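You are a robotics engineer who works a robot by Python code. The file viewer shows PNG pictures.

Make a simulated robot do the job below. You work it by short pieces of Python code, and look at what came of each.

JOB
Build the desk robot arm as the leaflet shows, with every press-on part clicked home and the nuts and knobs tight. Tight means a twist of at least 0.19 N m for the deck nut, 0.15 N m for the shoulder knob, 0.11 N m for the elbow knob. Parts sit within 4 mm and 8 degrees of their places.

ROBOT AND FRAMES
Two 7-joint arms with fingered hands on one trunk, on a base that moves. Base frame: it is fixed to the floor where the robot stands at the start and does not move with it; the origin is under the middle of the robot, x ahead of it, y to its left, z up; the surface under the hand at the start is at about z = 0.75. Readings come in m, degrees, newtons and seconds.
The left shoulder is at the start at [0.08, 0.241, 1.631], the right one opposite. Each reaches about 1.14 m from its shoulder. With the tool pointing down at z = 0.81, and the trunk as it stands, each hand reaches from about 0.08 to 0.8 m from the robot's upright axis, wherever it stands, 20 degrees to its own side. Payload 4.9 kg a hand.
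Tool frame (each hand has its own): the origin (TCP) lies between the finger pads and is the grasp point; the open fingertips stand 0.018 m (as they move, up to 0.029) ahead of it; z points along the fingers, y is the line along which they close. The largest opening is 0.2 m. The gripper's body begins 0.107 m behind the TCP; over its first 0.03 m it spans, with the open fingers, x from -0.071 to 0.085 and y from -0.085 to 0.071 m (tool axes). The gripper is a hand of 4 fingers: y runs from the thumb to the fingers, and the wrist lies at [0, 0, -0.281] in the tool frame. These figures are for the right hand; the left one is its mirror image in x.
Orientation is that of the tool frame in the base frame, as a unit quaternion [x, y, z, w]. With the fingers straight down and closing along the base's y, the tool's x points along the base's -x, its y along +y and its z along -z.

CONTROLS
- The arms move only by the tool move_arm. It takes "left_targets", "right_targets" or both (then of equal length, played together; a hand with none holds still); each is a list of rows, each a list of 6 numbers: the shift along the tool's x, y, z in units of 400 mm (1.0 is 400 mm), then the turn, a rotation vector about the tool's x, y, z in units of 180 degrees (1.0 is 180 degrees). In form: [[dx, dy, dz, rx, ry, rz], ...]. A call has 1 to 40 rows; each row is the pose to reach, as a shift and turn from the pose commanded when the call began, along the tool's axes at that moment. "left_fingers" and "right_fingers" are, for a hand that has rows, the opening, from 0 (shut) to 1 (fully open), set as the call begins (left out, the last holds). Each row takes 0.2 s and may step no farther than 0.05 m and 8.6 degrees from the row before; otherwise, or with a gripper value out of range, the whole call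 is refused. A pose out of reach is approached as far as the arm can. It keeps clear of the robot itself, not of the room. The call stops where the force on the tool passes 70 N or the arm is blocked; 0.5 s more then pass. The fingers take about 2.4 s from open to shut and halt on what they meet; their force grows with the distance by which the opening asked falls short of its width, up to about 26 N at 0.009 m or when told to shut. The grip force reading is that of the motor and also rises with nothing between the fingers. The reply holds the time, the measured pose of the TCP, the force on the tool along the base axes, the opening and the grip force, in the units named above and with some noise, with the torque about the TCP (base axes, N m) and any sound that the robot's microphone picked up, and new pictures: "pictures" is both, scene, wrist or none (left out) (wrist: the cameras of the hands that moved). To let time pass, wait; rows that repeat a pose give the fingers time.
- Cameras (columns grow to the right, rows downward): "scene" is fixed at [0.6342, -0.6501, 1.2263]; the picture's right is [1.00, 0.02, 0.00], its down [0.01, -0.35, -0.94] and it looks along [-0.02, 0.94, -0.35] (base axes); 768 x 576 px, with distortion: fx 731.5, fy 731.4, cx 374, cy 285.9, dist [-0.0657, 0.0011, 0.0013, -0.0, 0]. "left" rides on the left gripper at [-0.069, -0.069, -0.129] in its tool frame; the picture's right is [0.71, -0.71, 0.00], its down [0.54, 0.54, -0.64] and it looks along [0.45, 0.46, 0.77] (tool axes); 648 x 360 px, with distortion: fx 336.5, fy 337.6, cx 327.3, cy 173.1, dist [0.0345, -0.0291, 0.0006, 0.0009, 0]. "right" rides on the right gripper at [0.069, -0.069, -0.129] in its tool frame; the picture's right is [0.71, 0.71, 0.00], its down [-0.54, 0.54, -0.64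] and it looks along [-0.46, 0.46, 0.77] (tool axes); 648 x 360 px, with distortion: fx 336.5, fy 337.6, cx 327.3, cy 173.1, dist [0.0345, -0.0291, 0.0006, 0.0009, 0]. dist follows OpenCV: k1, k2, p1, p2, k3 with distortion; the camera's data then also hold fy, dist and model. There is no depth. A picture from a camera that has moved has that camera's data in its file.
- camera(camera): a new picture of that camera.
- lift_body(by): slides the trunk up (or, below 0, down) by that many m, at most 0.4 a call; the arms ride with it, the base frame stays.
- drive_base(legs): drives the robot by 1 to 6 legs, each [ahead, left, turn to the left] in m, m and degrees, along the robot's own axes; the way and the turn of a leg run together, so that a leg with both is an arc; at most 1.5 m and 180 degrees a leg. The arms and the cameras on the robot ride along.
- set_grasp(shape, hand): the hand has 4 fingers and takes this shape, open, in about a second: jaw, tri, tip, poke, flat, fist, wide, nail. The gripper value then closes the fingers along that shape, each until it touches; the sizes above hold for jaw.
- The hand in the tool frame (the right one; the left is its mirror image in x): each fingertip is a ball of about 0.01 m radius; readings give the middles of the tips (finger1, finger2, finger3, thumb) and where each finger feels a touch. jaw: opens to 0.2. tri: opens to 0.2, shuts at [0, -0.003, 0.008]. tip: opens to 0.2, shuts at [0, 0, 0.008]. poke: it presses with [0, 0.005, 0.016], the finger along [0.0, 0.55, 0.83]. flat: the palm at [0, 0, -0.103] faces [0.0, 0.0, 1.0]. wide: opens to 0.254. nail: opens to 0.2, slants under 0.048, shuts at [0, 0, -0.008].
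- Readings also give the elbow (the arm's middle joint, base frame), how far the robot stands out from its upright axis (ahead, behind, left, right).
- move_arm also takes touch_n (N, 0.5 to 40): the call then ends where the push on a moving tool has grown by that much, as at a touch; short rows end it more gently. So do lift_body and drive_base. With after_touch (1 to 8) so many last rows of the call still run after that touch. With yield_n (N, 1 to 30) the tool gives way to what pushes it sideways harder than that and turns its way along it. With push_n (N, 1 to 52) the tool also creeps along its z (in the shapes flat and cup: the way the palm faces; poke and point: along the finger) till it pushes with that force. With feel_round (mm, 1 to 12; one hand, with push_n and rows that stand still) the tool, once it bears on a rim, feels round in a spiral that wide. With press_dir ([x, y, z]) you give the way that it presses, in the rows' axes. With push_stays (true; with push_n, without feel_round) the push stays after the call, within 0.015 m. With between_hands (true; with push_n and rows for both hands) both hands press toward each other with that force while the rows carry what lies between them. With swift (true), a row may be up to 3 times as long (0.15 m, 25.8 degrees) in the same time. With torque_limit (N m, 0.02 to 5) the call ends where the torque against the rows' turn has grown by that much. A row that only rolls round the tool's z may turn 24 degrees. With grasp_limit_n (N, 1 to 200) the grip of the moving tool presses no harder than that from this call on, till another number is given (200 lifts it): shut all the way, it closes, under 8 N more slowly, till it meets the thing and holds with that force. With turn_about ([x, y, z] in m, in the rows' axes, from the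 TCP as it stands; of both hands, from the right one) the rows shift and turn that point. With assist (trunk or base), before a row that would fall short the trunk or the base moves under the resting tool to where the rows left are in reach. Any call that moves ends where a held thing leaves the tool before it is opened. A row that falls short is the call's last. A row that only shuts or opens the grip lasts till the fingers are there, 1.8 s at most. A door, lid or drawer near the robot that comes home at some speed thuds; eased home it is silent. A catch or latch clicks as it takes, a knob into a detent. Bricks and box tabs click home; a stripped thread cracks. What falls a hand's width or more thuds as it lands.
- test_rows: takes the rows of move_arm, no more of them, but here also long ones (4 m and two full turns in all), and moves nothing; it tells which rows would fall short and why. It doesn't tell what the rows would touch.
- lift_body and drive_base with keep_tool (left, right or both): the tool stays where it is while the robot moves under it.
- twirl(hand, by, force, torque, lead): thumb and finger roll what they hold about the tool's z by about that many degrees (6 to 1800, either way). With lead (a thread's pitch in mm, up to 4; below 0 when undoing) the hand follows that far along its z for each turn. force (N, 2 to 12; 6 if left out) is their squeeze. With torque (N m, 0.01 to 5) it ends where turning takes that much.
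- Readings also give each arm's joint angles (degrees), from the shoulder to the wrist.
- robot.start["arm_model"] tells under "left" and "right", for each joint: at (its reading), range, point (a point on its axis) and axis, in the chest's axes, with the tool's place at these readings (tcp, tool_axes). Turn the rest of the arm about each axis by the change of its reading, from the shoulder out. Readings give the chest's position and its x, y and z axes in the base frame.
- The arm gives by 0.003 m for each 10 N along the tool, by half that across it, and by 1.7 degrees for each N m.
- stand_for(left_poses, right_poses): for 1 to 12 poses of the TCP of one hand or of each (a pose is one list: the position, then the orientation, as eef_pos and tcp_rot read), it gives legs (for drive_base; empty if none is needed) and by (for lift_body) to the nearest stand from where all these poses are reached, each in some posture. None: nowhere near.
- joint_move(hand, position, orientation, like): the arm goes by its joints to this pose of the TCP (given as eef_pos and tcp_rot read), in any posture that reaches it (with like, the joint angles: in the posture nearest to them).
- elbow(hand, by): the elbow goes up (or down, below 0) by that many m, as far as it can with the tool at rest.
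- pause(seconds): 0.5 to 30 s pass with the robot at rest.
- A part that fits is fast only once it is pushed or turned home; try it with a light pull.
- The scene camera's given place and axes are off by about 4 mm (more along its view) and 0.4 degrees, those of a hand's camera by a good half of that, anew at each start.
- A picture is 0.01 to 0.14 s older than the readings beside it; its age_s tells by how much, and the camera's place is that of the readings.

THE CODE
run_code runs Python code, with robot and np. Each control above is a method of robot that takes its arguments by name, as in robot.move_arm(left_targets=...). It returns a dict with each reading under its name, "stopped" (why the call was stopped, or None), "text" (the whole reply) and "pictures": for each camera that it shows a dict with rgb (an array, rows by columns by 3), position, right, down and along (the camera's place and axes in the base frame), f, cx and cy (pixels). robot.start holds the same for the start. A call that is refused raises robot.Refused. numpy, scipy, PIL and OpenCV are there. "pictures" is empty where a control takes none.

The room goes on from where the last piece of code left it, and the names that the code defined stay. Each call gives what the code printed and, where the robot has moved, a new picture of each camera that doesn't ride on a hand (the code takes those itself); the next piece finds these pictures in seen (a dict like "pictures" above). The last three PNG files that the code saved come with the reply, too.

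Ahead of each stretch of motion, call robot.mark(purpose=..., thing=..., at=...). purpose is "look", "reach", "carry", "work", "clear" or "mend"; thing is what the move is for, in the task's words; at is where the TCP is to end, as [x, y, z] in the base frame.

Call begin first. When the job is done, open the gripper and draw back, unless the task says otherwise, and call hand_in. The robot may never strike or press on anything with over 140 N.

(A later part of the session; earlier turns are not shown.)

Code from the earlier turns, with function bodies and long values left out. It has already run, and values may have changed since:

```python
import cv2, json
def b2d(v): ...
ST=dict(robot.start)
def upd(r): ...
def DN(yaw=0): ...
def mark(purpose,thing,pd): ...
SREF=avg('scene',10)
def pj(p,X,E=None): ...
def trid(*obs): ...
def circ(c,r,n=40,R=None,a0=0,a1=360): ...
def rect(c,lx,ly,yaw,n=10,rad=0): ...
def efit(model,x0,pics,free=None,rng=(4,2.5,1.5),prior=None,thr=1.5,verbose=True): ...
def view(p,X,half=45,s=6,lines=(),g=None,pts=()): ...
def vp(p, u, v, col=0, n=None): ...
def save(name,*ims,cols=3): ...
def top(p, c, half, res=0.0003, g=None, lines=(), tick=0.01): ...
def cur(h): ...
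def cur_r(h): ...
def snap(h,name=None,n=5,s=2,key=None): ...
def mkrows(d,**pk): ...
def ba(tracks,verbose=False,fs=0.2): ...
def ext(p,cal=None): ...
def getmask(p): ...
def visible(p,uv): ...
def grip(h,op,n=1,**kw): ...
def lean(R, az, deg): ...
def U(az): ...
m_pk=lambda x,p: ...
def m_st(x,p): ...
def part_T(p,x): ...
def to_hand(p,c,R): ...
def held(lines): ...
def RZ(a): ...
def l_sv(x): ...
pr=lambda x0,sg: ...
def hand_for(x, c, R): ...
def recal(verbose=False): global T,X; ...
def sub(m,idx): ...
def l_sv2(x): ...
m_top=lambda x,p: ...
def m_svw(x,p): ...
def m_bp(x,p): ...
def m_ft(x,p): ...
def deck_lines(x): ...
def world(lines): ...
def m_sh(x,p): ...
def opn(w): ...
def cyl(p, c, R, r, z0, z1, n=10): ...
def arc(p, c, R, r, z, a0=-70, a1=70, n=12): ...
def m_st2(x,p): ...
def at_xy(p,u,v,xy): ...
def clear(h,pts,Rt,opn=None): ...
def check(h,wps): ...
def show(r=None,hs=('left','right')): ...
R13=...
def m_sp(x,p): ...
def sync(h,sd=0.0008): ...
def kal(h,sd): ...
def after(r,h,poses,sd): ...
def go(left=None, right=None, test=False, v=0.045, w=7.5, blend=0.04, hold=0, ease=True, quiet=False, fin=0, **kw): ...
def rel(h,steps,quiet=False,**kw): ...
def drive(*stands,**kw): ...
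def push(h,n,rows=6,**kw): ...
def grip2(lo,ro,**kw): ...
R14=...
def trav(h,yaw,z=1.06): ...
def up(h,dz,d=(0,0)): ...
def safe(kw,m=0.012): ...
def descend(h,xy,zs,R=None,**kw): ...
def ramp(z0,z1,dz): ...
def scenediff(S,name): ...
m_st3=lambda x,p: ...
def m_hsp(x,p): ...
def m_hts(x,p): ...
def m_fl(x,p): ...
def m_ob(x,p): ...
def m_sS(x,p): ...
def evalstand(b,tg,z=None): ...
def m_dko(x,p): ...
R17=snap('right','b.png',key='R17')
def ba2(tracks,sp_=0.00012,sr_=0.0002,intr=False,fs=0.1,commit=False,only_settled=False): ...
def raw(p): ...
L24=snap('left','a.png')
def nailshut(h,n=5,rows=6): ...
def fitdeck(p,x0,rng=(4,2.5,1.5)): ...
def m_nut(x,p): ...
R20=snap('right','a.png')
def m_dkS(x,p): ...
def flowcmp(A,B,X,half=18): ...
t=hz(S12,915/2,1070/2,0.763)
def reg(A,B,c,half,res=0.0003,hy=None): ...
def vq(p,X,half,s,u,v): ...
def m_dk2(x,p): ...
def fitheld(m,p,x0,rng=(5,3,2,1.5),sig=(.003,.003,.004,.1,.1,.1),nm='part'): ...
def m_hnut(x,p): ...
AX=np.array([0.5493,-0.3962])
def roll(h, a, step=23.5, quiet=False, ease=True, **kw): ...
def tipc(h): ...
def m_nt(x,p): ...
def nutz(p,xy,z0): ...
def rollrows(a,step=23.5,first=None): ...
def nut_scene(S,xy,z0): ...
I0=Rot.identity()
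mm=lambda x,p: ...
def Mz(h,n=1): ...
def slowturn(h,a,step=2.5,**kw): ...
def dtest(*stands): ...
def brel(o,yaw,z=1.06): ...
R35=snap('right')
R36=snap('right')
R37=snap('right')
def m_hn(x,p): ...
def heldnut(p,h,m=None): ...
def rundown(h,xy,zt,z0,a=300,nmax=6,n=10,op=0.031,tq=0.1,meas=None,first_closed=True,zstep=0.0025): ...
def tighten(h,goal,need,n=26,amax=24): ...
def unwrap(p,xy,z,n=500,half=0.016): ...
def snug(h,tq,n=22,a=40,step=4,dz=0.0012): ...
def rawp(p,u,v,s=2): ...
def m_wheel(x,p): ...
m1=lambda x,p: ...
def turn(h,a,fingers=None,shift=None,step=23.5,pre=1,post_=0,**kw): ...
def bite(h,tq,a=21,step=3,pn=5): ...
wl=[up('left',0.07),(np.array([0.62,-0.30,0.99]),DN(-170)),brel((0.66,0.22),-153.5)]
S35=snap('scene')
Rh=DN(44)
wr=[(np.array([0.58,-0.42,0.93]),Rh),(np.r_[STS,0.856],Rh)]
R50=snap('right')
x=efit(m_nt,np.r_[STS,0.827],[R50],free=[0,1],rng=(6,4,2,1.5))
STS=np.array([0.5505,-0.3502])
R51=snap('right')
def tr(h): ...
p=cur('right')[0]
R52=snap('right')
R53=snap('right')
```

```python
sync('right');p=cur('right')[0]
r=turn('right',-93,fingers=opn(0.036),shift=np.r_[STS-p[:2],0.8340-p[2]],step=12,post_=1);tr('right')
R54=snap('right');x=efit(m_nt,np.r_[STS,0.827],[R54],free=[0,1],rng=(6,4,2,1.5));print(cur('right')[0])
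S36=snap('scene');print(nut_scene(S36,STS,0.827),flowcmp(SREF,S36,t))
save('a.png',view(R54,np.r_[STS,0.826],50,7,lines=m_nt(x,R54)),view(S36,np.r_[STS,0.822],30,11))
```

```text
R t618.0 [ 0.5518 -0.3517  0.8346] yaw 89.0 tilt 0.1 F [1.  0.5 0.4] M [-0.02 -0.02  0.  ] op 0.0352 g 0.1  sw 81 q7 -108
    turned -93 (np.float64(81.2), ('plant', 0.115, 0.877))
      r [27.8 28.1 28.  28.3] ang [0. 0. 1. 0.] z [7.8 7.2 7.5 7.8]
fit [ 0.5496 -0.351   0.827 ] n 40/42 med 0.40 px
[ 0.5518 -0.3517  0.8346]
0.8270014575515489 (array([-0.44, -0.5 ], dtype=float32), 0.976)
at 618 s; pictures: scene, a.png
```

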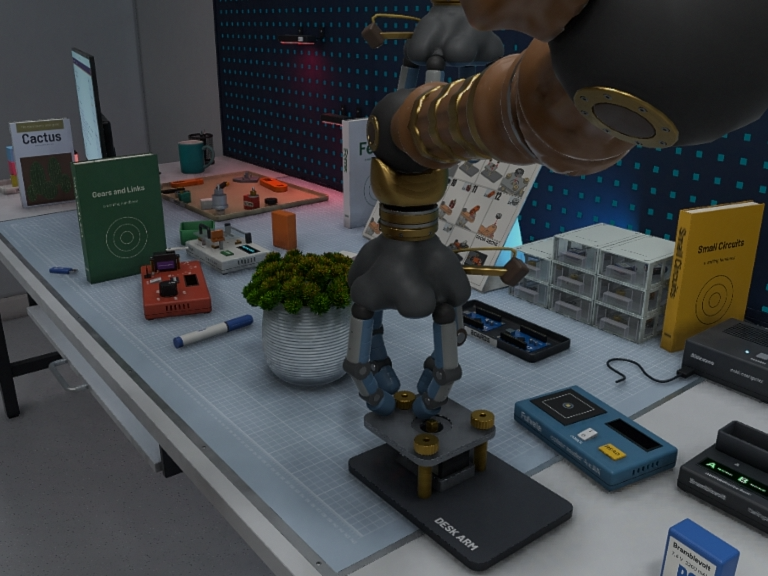

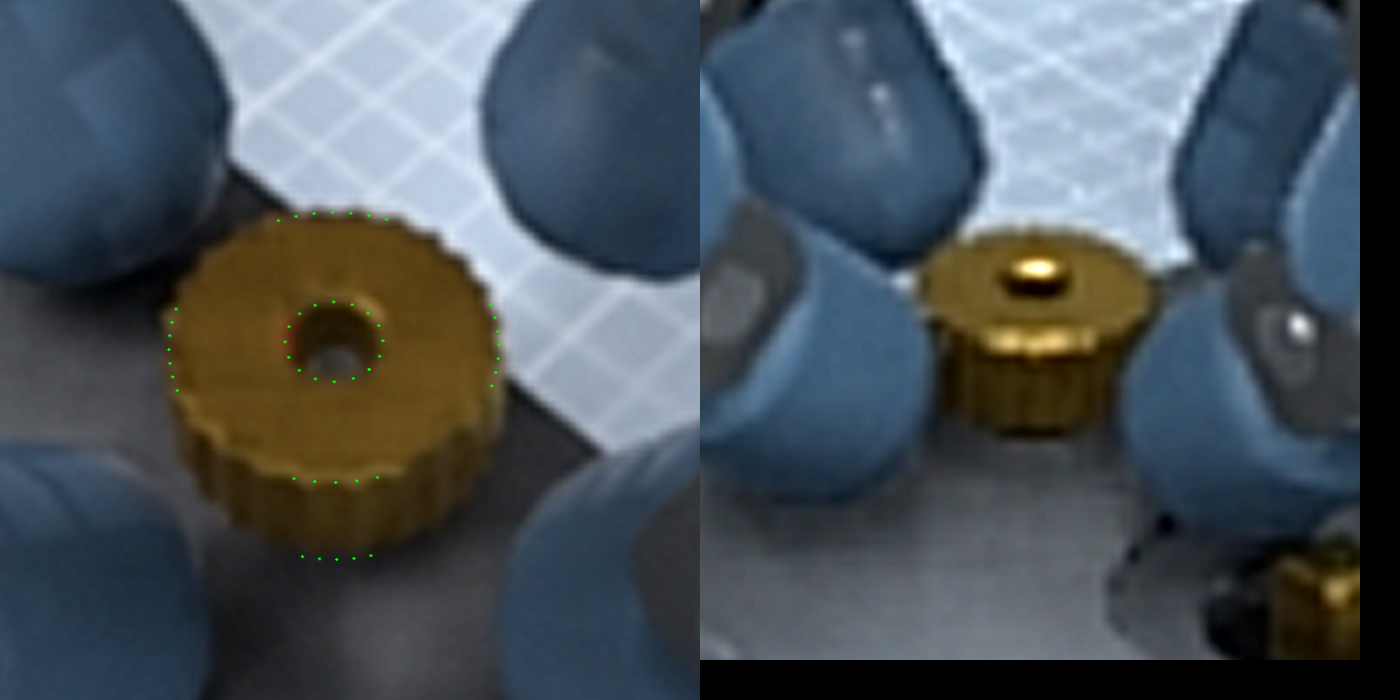

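```python
r=rel('right',[np.r_[-0.0015,0.0007,-0.001]]*2)
r=grip('right',0.0,n=2,grasp_limit_n=22);tr('right');print(tipc('right'))
PS=[snap('right')];sync('right')
def lagmax(h):
    T=np.array(ST[h+'_fingertips']);return np.abs((np.degrees(np.arctan2(T[:,1],T[:,0]))+45)%90-45).max(),T[:,2].min()
T=np.array(ST['right_fingertips']);off=max(abs(T[0,0]+T[2,0]),abs(T[1,1]+T[3,1]))/2
if off<0.0022:
  for i in range(5):
    r=slowturn('right',5,step=2.5,torque_limit=0.2);tr('right');PS.append(snap('right'))
    l,zm=lagmax('right')
    if ST['right_moment'][2]>0.25 or l>20 or zm<0.0045 or r['stopped']: break
save('a.png',*[unwrap(p,STS,0.827,560,0.02) for p in [R54]+PS][:9])
```

```text
R t618.5 [ 0.5515 -0.35    0.8349] yaw 88.9 tilt 0.1 F [-0.2 -0.5  0.5] M [-0.04 -0.03  0.01] op 0.0352 g 0.0  sw 81 q7 -107
R t620.4 [ 0.5508 -0.3506  0.8354] yaw 89.0 tilt 0.1 F [ 0.8 -0.4  0.2] M [-0.08 -0.    0.09] op 0.0163 g 22.6 touch (12.6,0.6,9.4) (-1.2,14.2,8.4) (-11.8,0.7,6.8) (0.8,-10.9,8.2) sw 81 q7 -107
      r [19.1 20.  18.3 17. ] ang [ 2. -2. -1. -0.] z [8.8 8.3 7.1 8.2]
[ 0.5493 -0.351 ]
R t621.1 [ 0.5513 -0.3498  0.8346] yaw 84.3 tilt 0.3 F [ 3.5 -1.5  2.8] M [-0.1  -0.03  0.22] op 0.0164 g 22.1 touch (12.5,0.1,9.0) (0.3,14.2,8.2) (-12.6,0.4,6.4) (1.1,-11.1,8.2) sw 80 q7 -104
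    turned 4.7
      r [18.4 19.9 18.3 17. ] ang [-2. -6. -3. -0.] z [9.4 8.  6.6 8.2]
R t621.7 [ 0.5516 -0.3499  0.8356] yaw 79.6 tilt 0.2 F [ 2.  -1.3  1. ] M [-0.12 -0.03  0.23] op 0.0165 g 22.1 touch (12.9,0.2,7.9) (0.7,14.5,8.0) (-12.1,1.7,6.8) (0.8,-11.4,8.0) sw 79 q7 -99
    turned 4.8
      r [19.  20.6 18.3 17. ] ang [-9. -8. -3. -0.] z [9.  7.7 6.6 8.2]
R t622.4 [ 0.5511 -0.35    0.8337] yaw 74.3 tilt 0.2 F [ 2.5 -1.7 -0.1] M [-0.01  0.01  0.18] op 0.0166 g 21.5 touch (13.3,0.0,8.4) (2.5,13.4,8.3) (-11.8,0.4,7.4) (-1.7,-11.6,8.1) sw 77 q7 -95
    turned 5.2
      r [18.7 21.7 17.6 17. ] ang [-7. -7.  1. -0.] z [7.8 8.1 6.9 8.2]
R t623.3 [ 0.5529 -0.3505  0.8345] yaw 69.8 tilt 0.2 F [ 3.  -3.5  1.7] M [-0.05 -0.02  0.29] op 0.0169 g 22.0 touch (12.3,0.3,8.1) (0.5,13.5,7.7) (-11.8,0.8,6.8) (0.0,-10.3,8.5) sw 76 q7 -91
    turned 4.5
      r [18.  21.8 18.3 17. ] ang [-10.  -1.  -4.  -0.] z [8.3 8.2 7.  8.2]
at 623 s; pictures: scene, a.png
```

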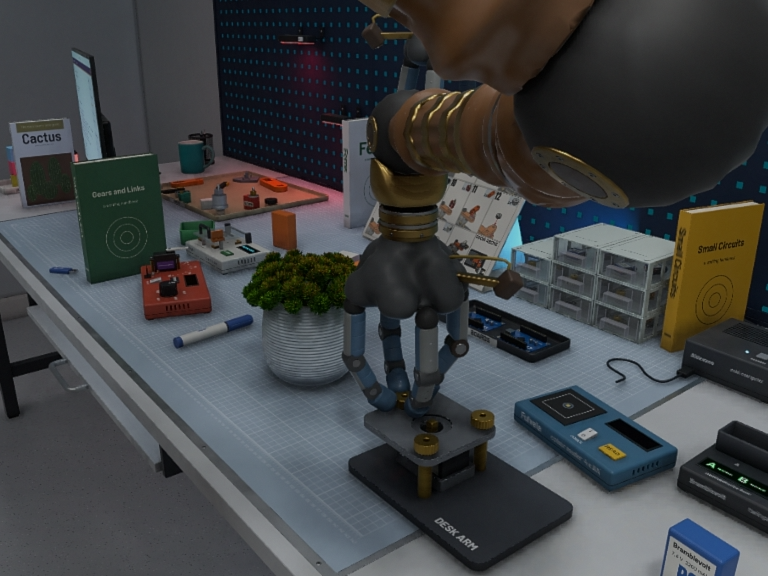

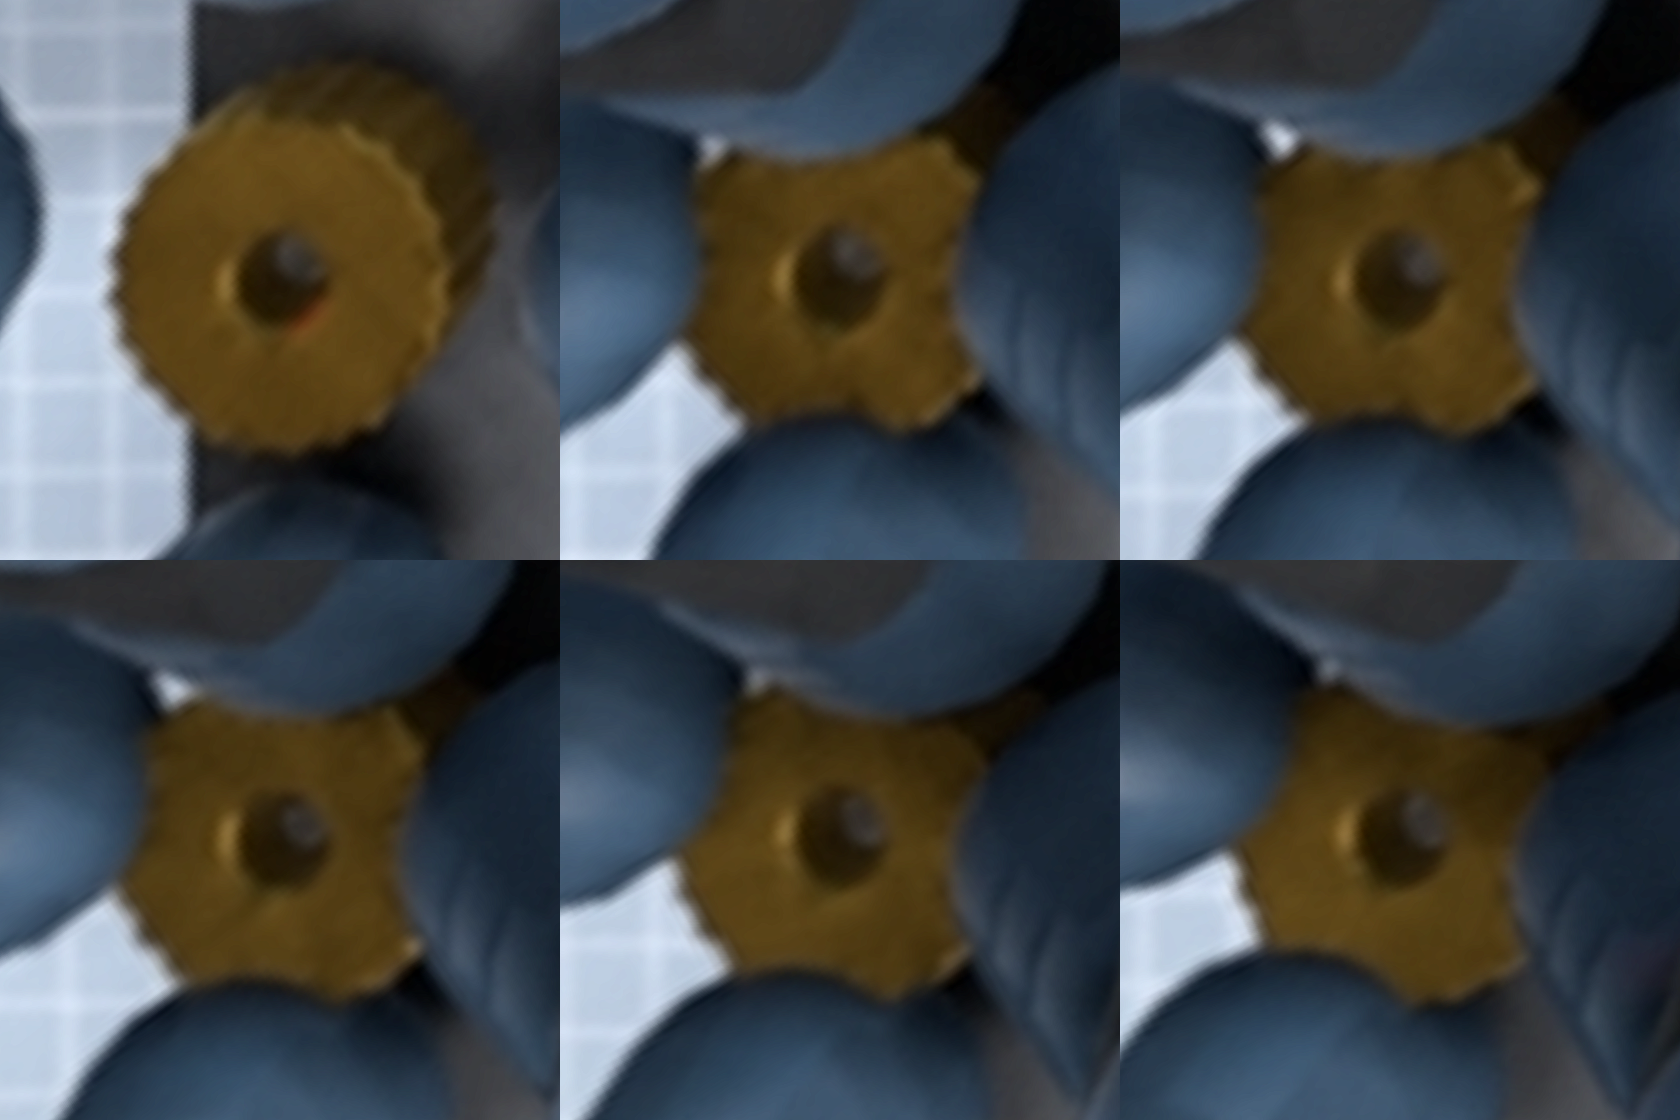

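```python
r=slowturn('right',7.5,step=2.5,torque_limit=0.08);tr('right')
ms=[ST['right_moment'][2]]
for i in range(2): upd(robot.pause(seconds=0.5));ms.append(ST['right_moment'][2])
print(ms,b2d(ST['right_mean force']))
PS.append(snap('right'))
save('a.png',*[unwrap(p,STS,0.827,560,0.02) for p in PS[-3:]])
```

```text
R t624.4 [ 0.5525 -0.3474  0.8356] yaw 62.2 tilt 0.3 F [11.6  5.8  3.5] M [ 0.01 -0.11  0.06] op 0.0163 g 22.2 touch - - (-9.4,-1.3,7.7) (1.4,-10.8,8.2) sw 74 q7 -84
    turned 7.6
      r [17.1 15.9 14.  17.4] ang [-14.  41.  12.  -3.] z [-1.5  3.3  4.2  8.5]
[0.06, -0.01, 0.0] [8.3469 3.2662 4.11  ]
at 625 s; pictures: scene, a.png
```

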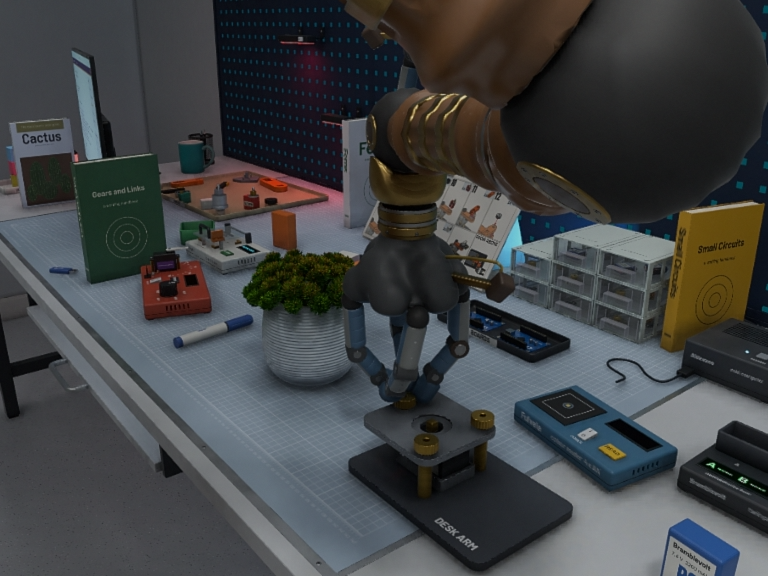

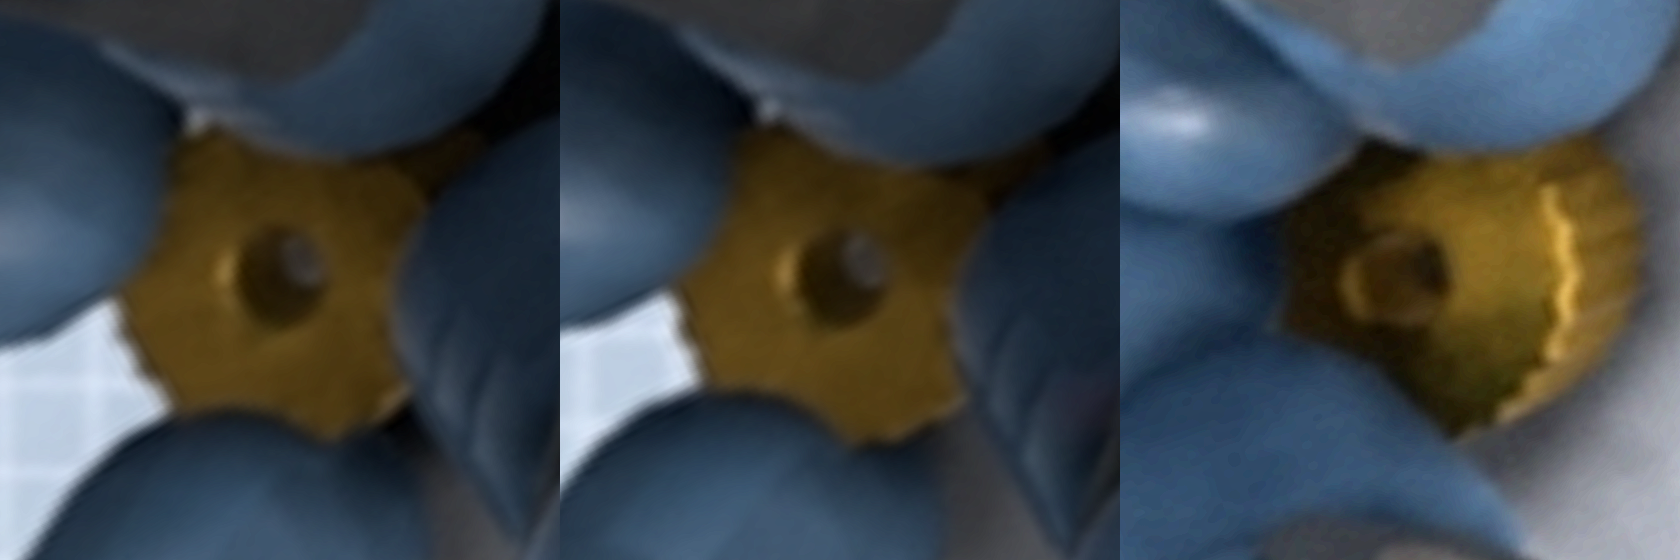

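```python
mark('clear','deck nut',np.r_[STS,0.9])
r=grip('right',opn(0.042),n=1);sync('right');tr('right')
ims=[top(R35,(0.88,0.86,0.765),0.15,0.0005),top(R17,(0.88,0.84,0.765),0.15,0.0005),top(R37,(0.88,0.98,0.766),0.075,0.00025)]
best=[]
for nm in [k for k,v in globals().items() if isinstance(v,dict) and 'rgb' in v and v.get('cam') in('left','right')]:
    p=globals()[nm];c=np.array([0.858,0.757,0.785]);u=pj(p,c[None])[0];d=np.linalg.norm(ext(p)[1]-c)
    if 25<u[0]<620 and 25<u[1]<335 and d<0.5: best.append((round(d,2),nm))
print(sorted(best));save('a.png',*ims)
ims=[]
for d,nm in sorted(best)[:10]:
    im=cv2.resize(view(globals()[nm],(0.858,0.757,0.785),18/d,380*d/36),(380,380));cv2.putText(im,nm,(5,20),0,.6,(255,255,0),1);ims.append(im)
save('b.png',*ims,cols=5)
```

```text
R t627.7 [ 0.553  -0.3472  0.8369] yaw 61.8 tilt 0.2 F [ 0.8 -0.2  0.2] M [-0.03  0.01 -0.03] op 0.0415 g 0.0  sw 74 q7 -84
      r [31.9 29.6 29.8 31.3] ang [ 1.  0.  0. -1.] z [8.6 8.2 7.5 7.7]
[(np.float64(0.18), 'R14'), (np.float64(0.22), 'R13'), (np.float64(0.45), 'R17'), (np.float64(0.45), 'R18'), (np.float64(0.45), 'R19'), (np.float64(0.49), 'R4'), (np.float64(0.49), 'R5')]
at 628 s; pictures: scene, a.png, b.png
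```

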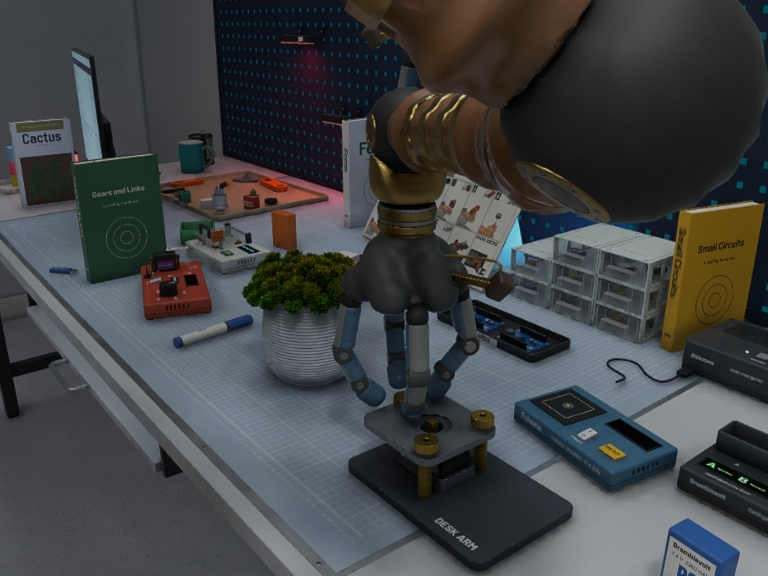

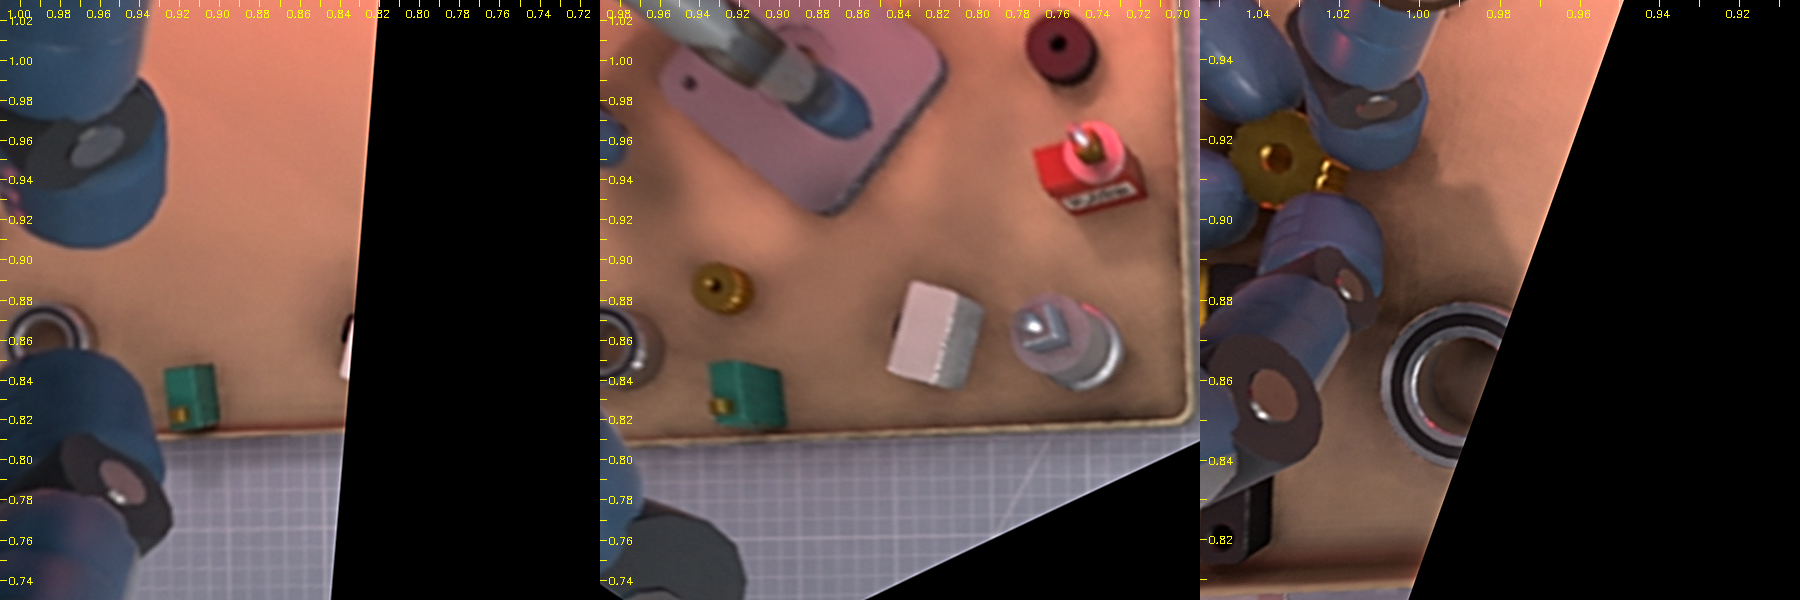

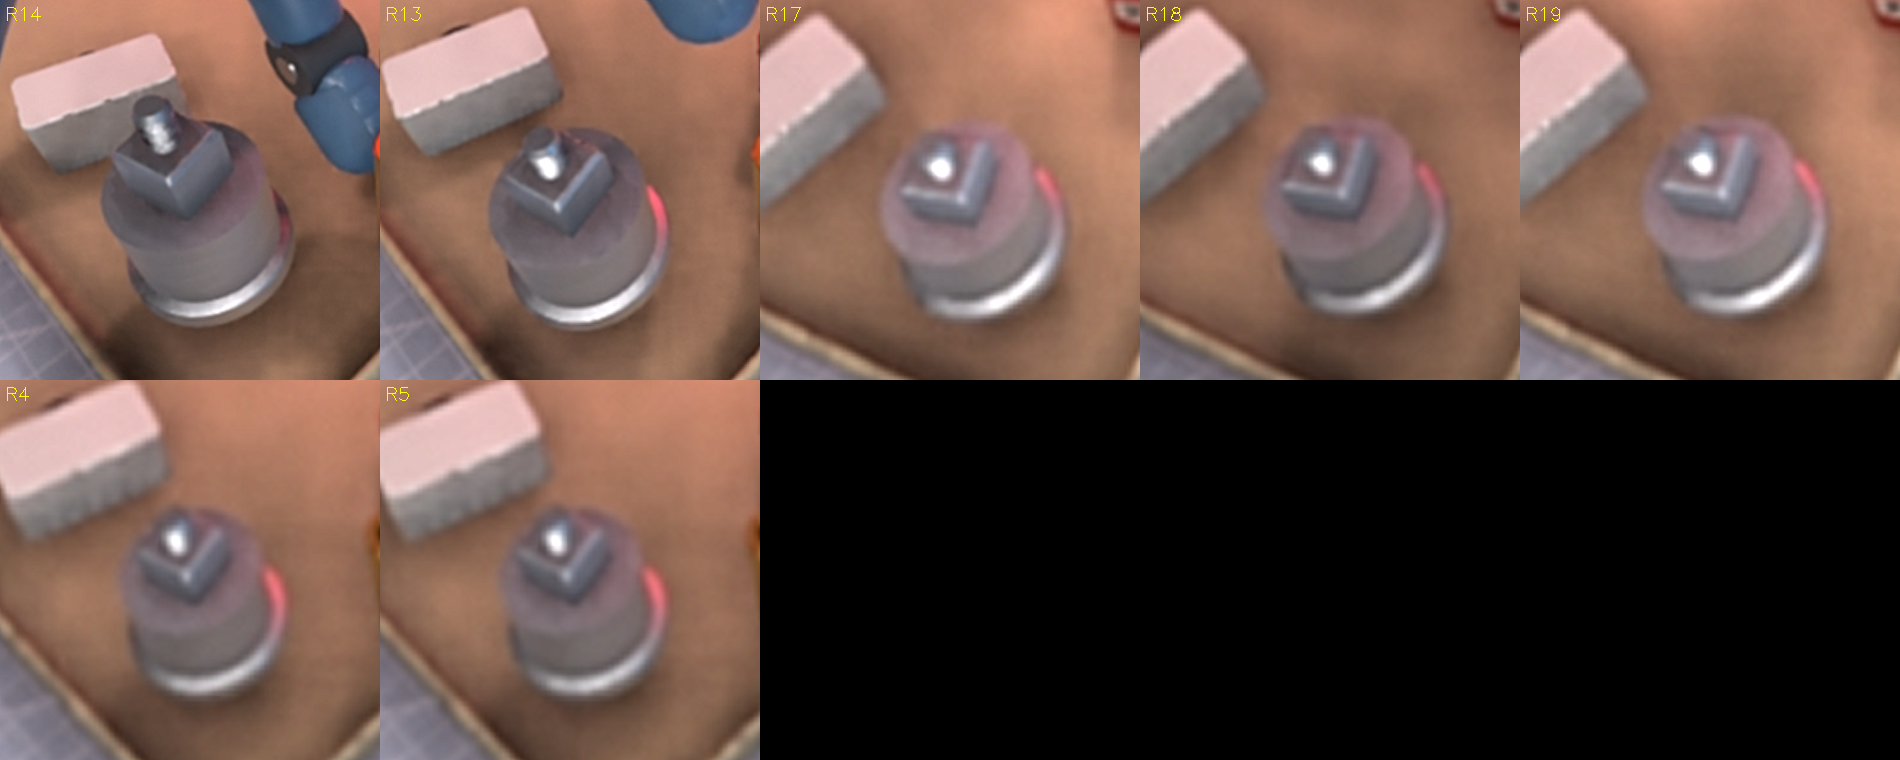

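```python
H=(0.858,0.757,0.79)
save('a.png',view(R14,H,95,4.7),view(R13,H,80,5.6))
save('b.png',view(S35,(0.858,0.757,0.785),22,20),view(S35,(0.858,0.985,0.765),22,20))
B_=(0.859,0.989,0.762)
save('c.png',view(R36,B_,70,4.4),view(R20,B_,55,5.6),view(L24,B_,35,8.8))
```

```text
at 628 s; pictures: a.png, b.png, c.png
```

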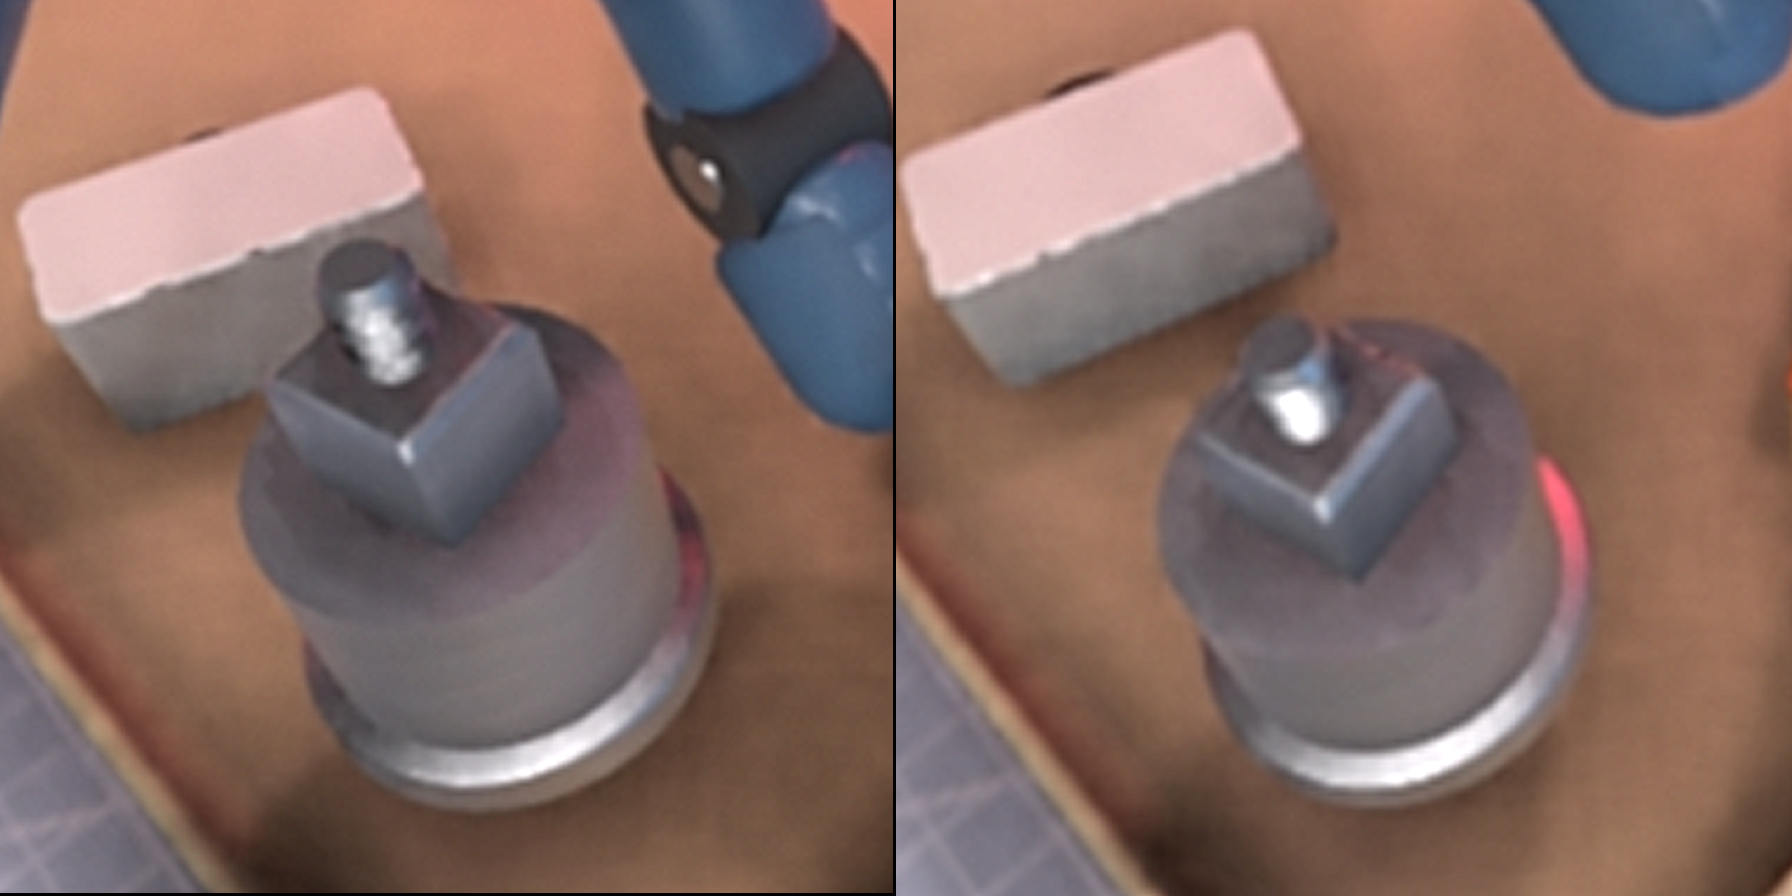

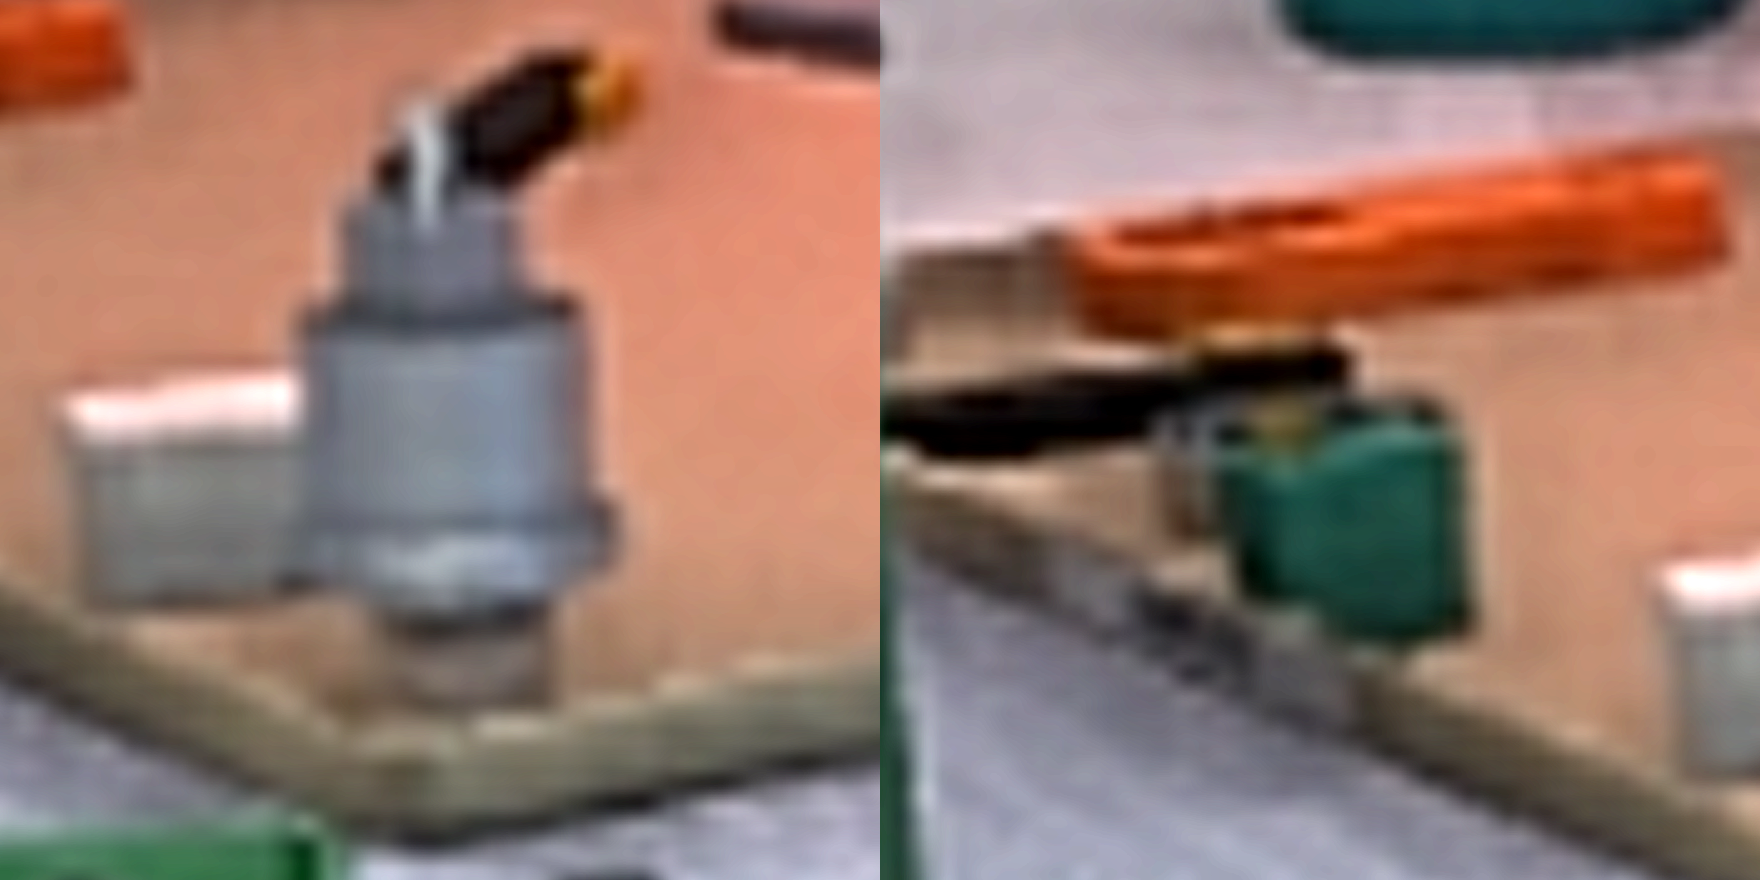

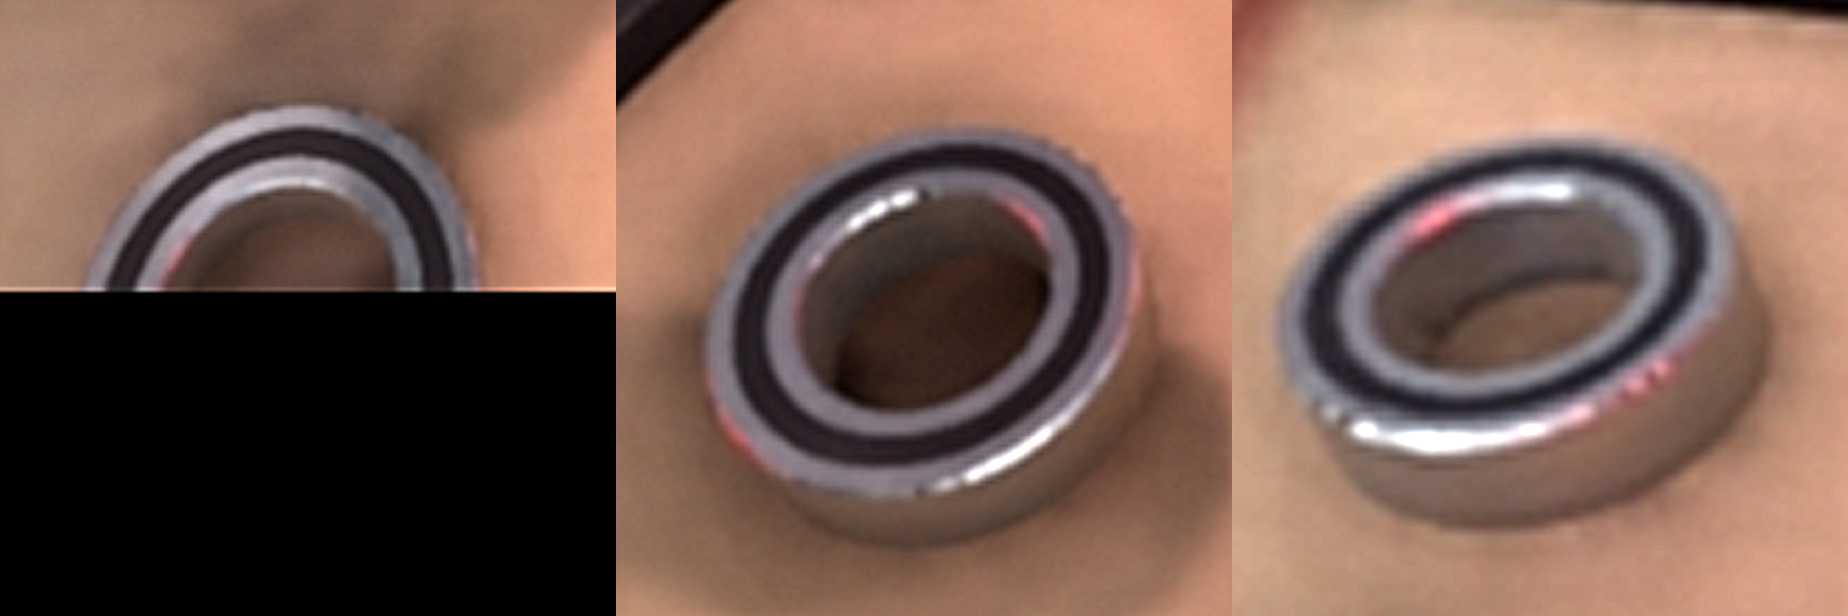

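```python
view(R14,H,95,4.7);view(R13,H,80,5.6)
for nm,a,b in(('stud',(358,266),(1282-896,345)),('near corner',(404,452),(1324-896,513)),('near corner low',(452,546),(1356-896,579)),('right',(524,327),(1431-896,383)),('left',(271,384),(1195-896,438))):
    X,e=trid((R14,*vp(R14,*a)),(R13,*vp(R13,*b)));print(nm,X.round(4),e.round(4))
def hub_lines(p,c,R,d):
    zb,rb,zs,s,zt,zf,rf=d;L=[c+R.apply(circ((0,0,zb),rb,32))]+cyl(p,c,R,rb,zb-0.003,zb-0.018,5)+[arc(p,c,R,rf,zf,-70,70,14),c+R.apply(circ((0,0,zt),0.0028,10))]
    o=R.inv().apply(ext(p)[1]-c)
    for l in rect((0,0,zs),s,s,0,5,0.002): L.append(c+R.apply(l))
    for l in rect((0,0,zb),s,s,0,5,0.002):
        m=l.mean(0)[:2]
        if (o[:2]-m)@m>0: L.append(c+R.apply(l))
    return L
ZT=0.7545
m_hub=lambda x,p:hub_lines(p,np.r_[x[:2],ZT],RZ(x[2]),x[3:])
x0=np.array([0.858,0.757,10,0.048,0.018,0.060,0.017,0.071,0.0165,0.0215])
save('a.png',view(R14,H,95,4.7,lines=m_hub(x0,R14)),view(R13,H,80,5.6,lines=m_hub(x0,R13)))
```

```text
stud [0.8548 0.7462 0.8295] [0.0002 0.0002]
near corner [0.8495 0.7362 0.8192] [0.0001 0.0001]
near corner low [0.8497 0.7371 0.8034] [0.0003 0.0003]
right [0.8634 0.7394 0.8203] [0.0001 0.0001]
left [0.8456 0.7516 0.8173] [0.0002 0.0002]
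at 628 s; pictures: a.png
```

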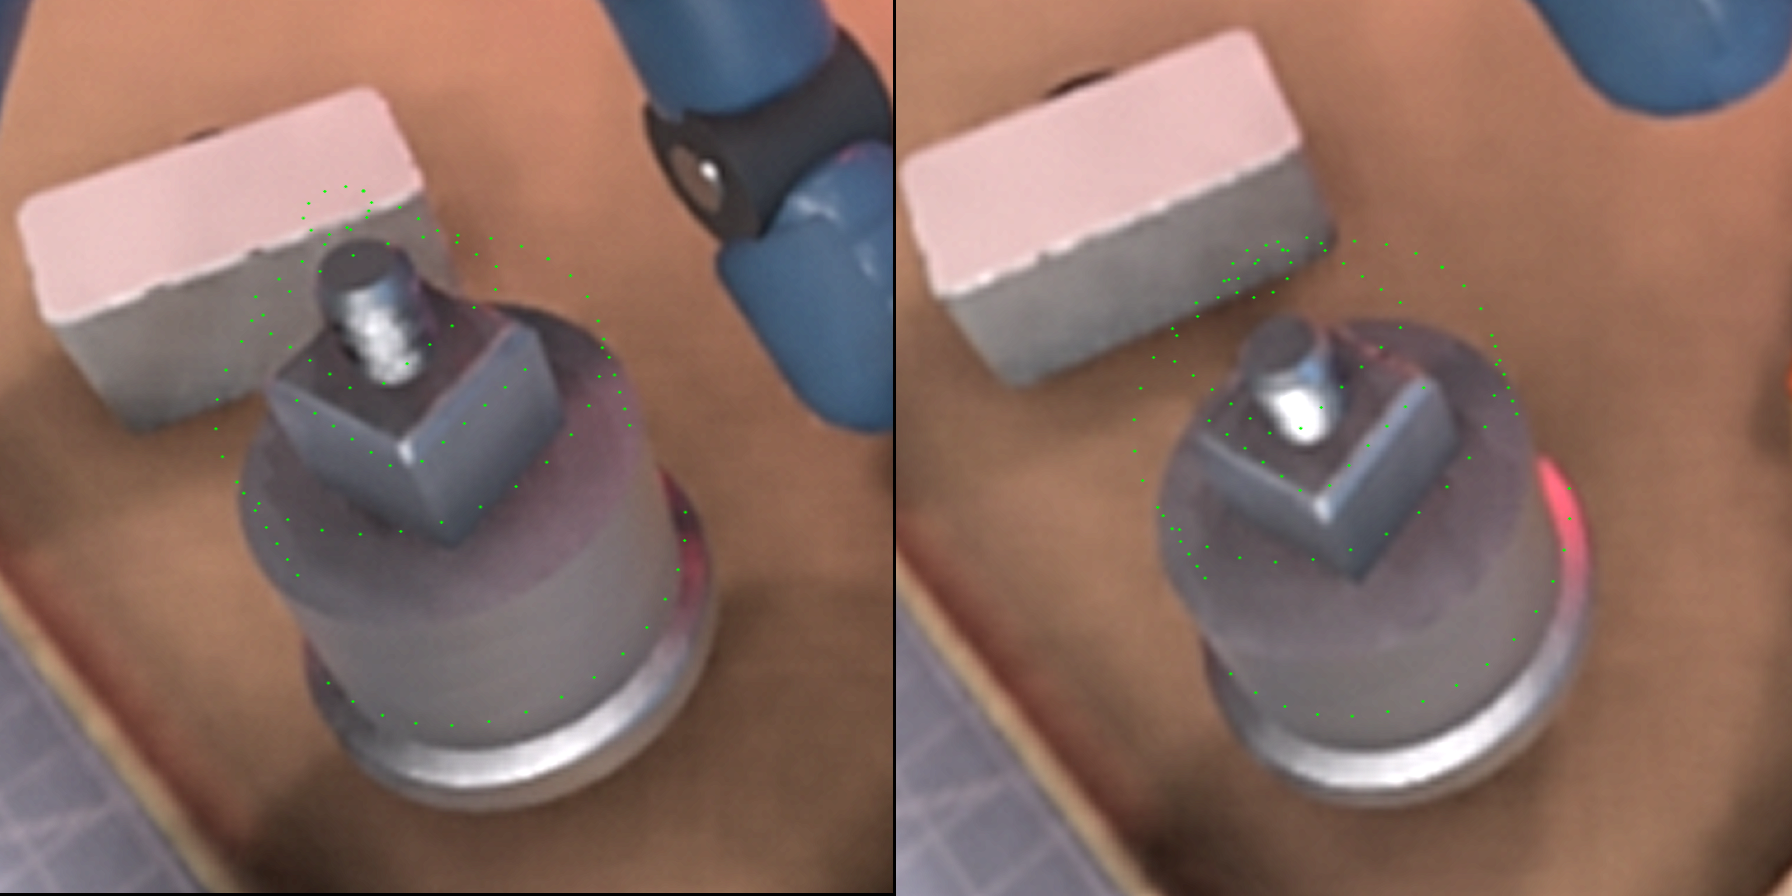

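```python
x0=np.array([0.8548,0.7462,13,0.049,0.018,0.064,0.016,0.075,0.0165,0.0215])
HB=efit(m_hub,x0,[R13,R14],rng=(5,3,2,1.5))
def m_brg(x,p):
    c=np.array(x[:3]);return [circ(c,x[3],32),circ(c,x[4],32),arc(p,c,I0,x[5],0,110,250,16),arc(p,c,I0,x[5],-x[6],-60,60,12)]
BR=efit(m_brg,np.array([0.8585,0.989,0.7665,0.018,0.0148,0.021,0.012]),[R20,R36,R37],rng=(4,2.5,1.5,1))
save('a.png',view(R14,H,95,4.7,lines=m_hub(HB,R14)),view(R13,H,80,5.6,lines=m_hub(HB,R13)))
jl=[circ(np.r_[HB[:2],ZT],0.012,16),circ(np.r_[HB[:2],ZT+0.0125],0.0215,24)]
save('b.png',view(R20,B_,55,5.6,lines=m_brg(BR,R20)),view(R37,B_,70,4.4,lines=m_brg(BR,R37)),view(S35,(0.858,0.757,0.785),22,14,lines=m_hub(HB,S35)+jl))
```

```text
fit [ 0.8547  0.7462 17.2383  0.0492  0.018   0.0648  0.014   0.0753  0.0168  0.0209] n 168/192 med 0.33 px
fit [0.8584 0.9891 0.7659 0.0183 0.0152 0.0206 0.0152] n 91/276 med 0.13 px
at 628 s; pictures: a.png, b.png
```

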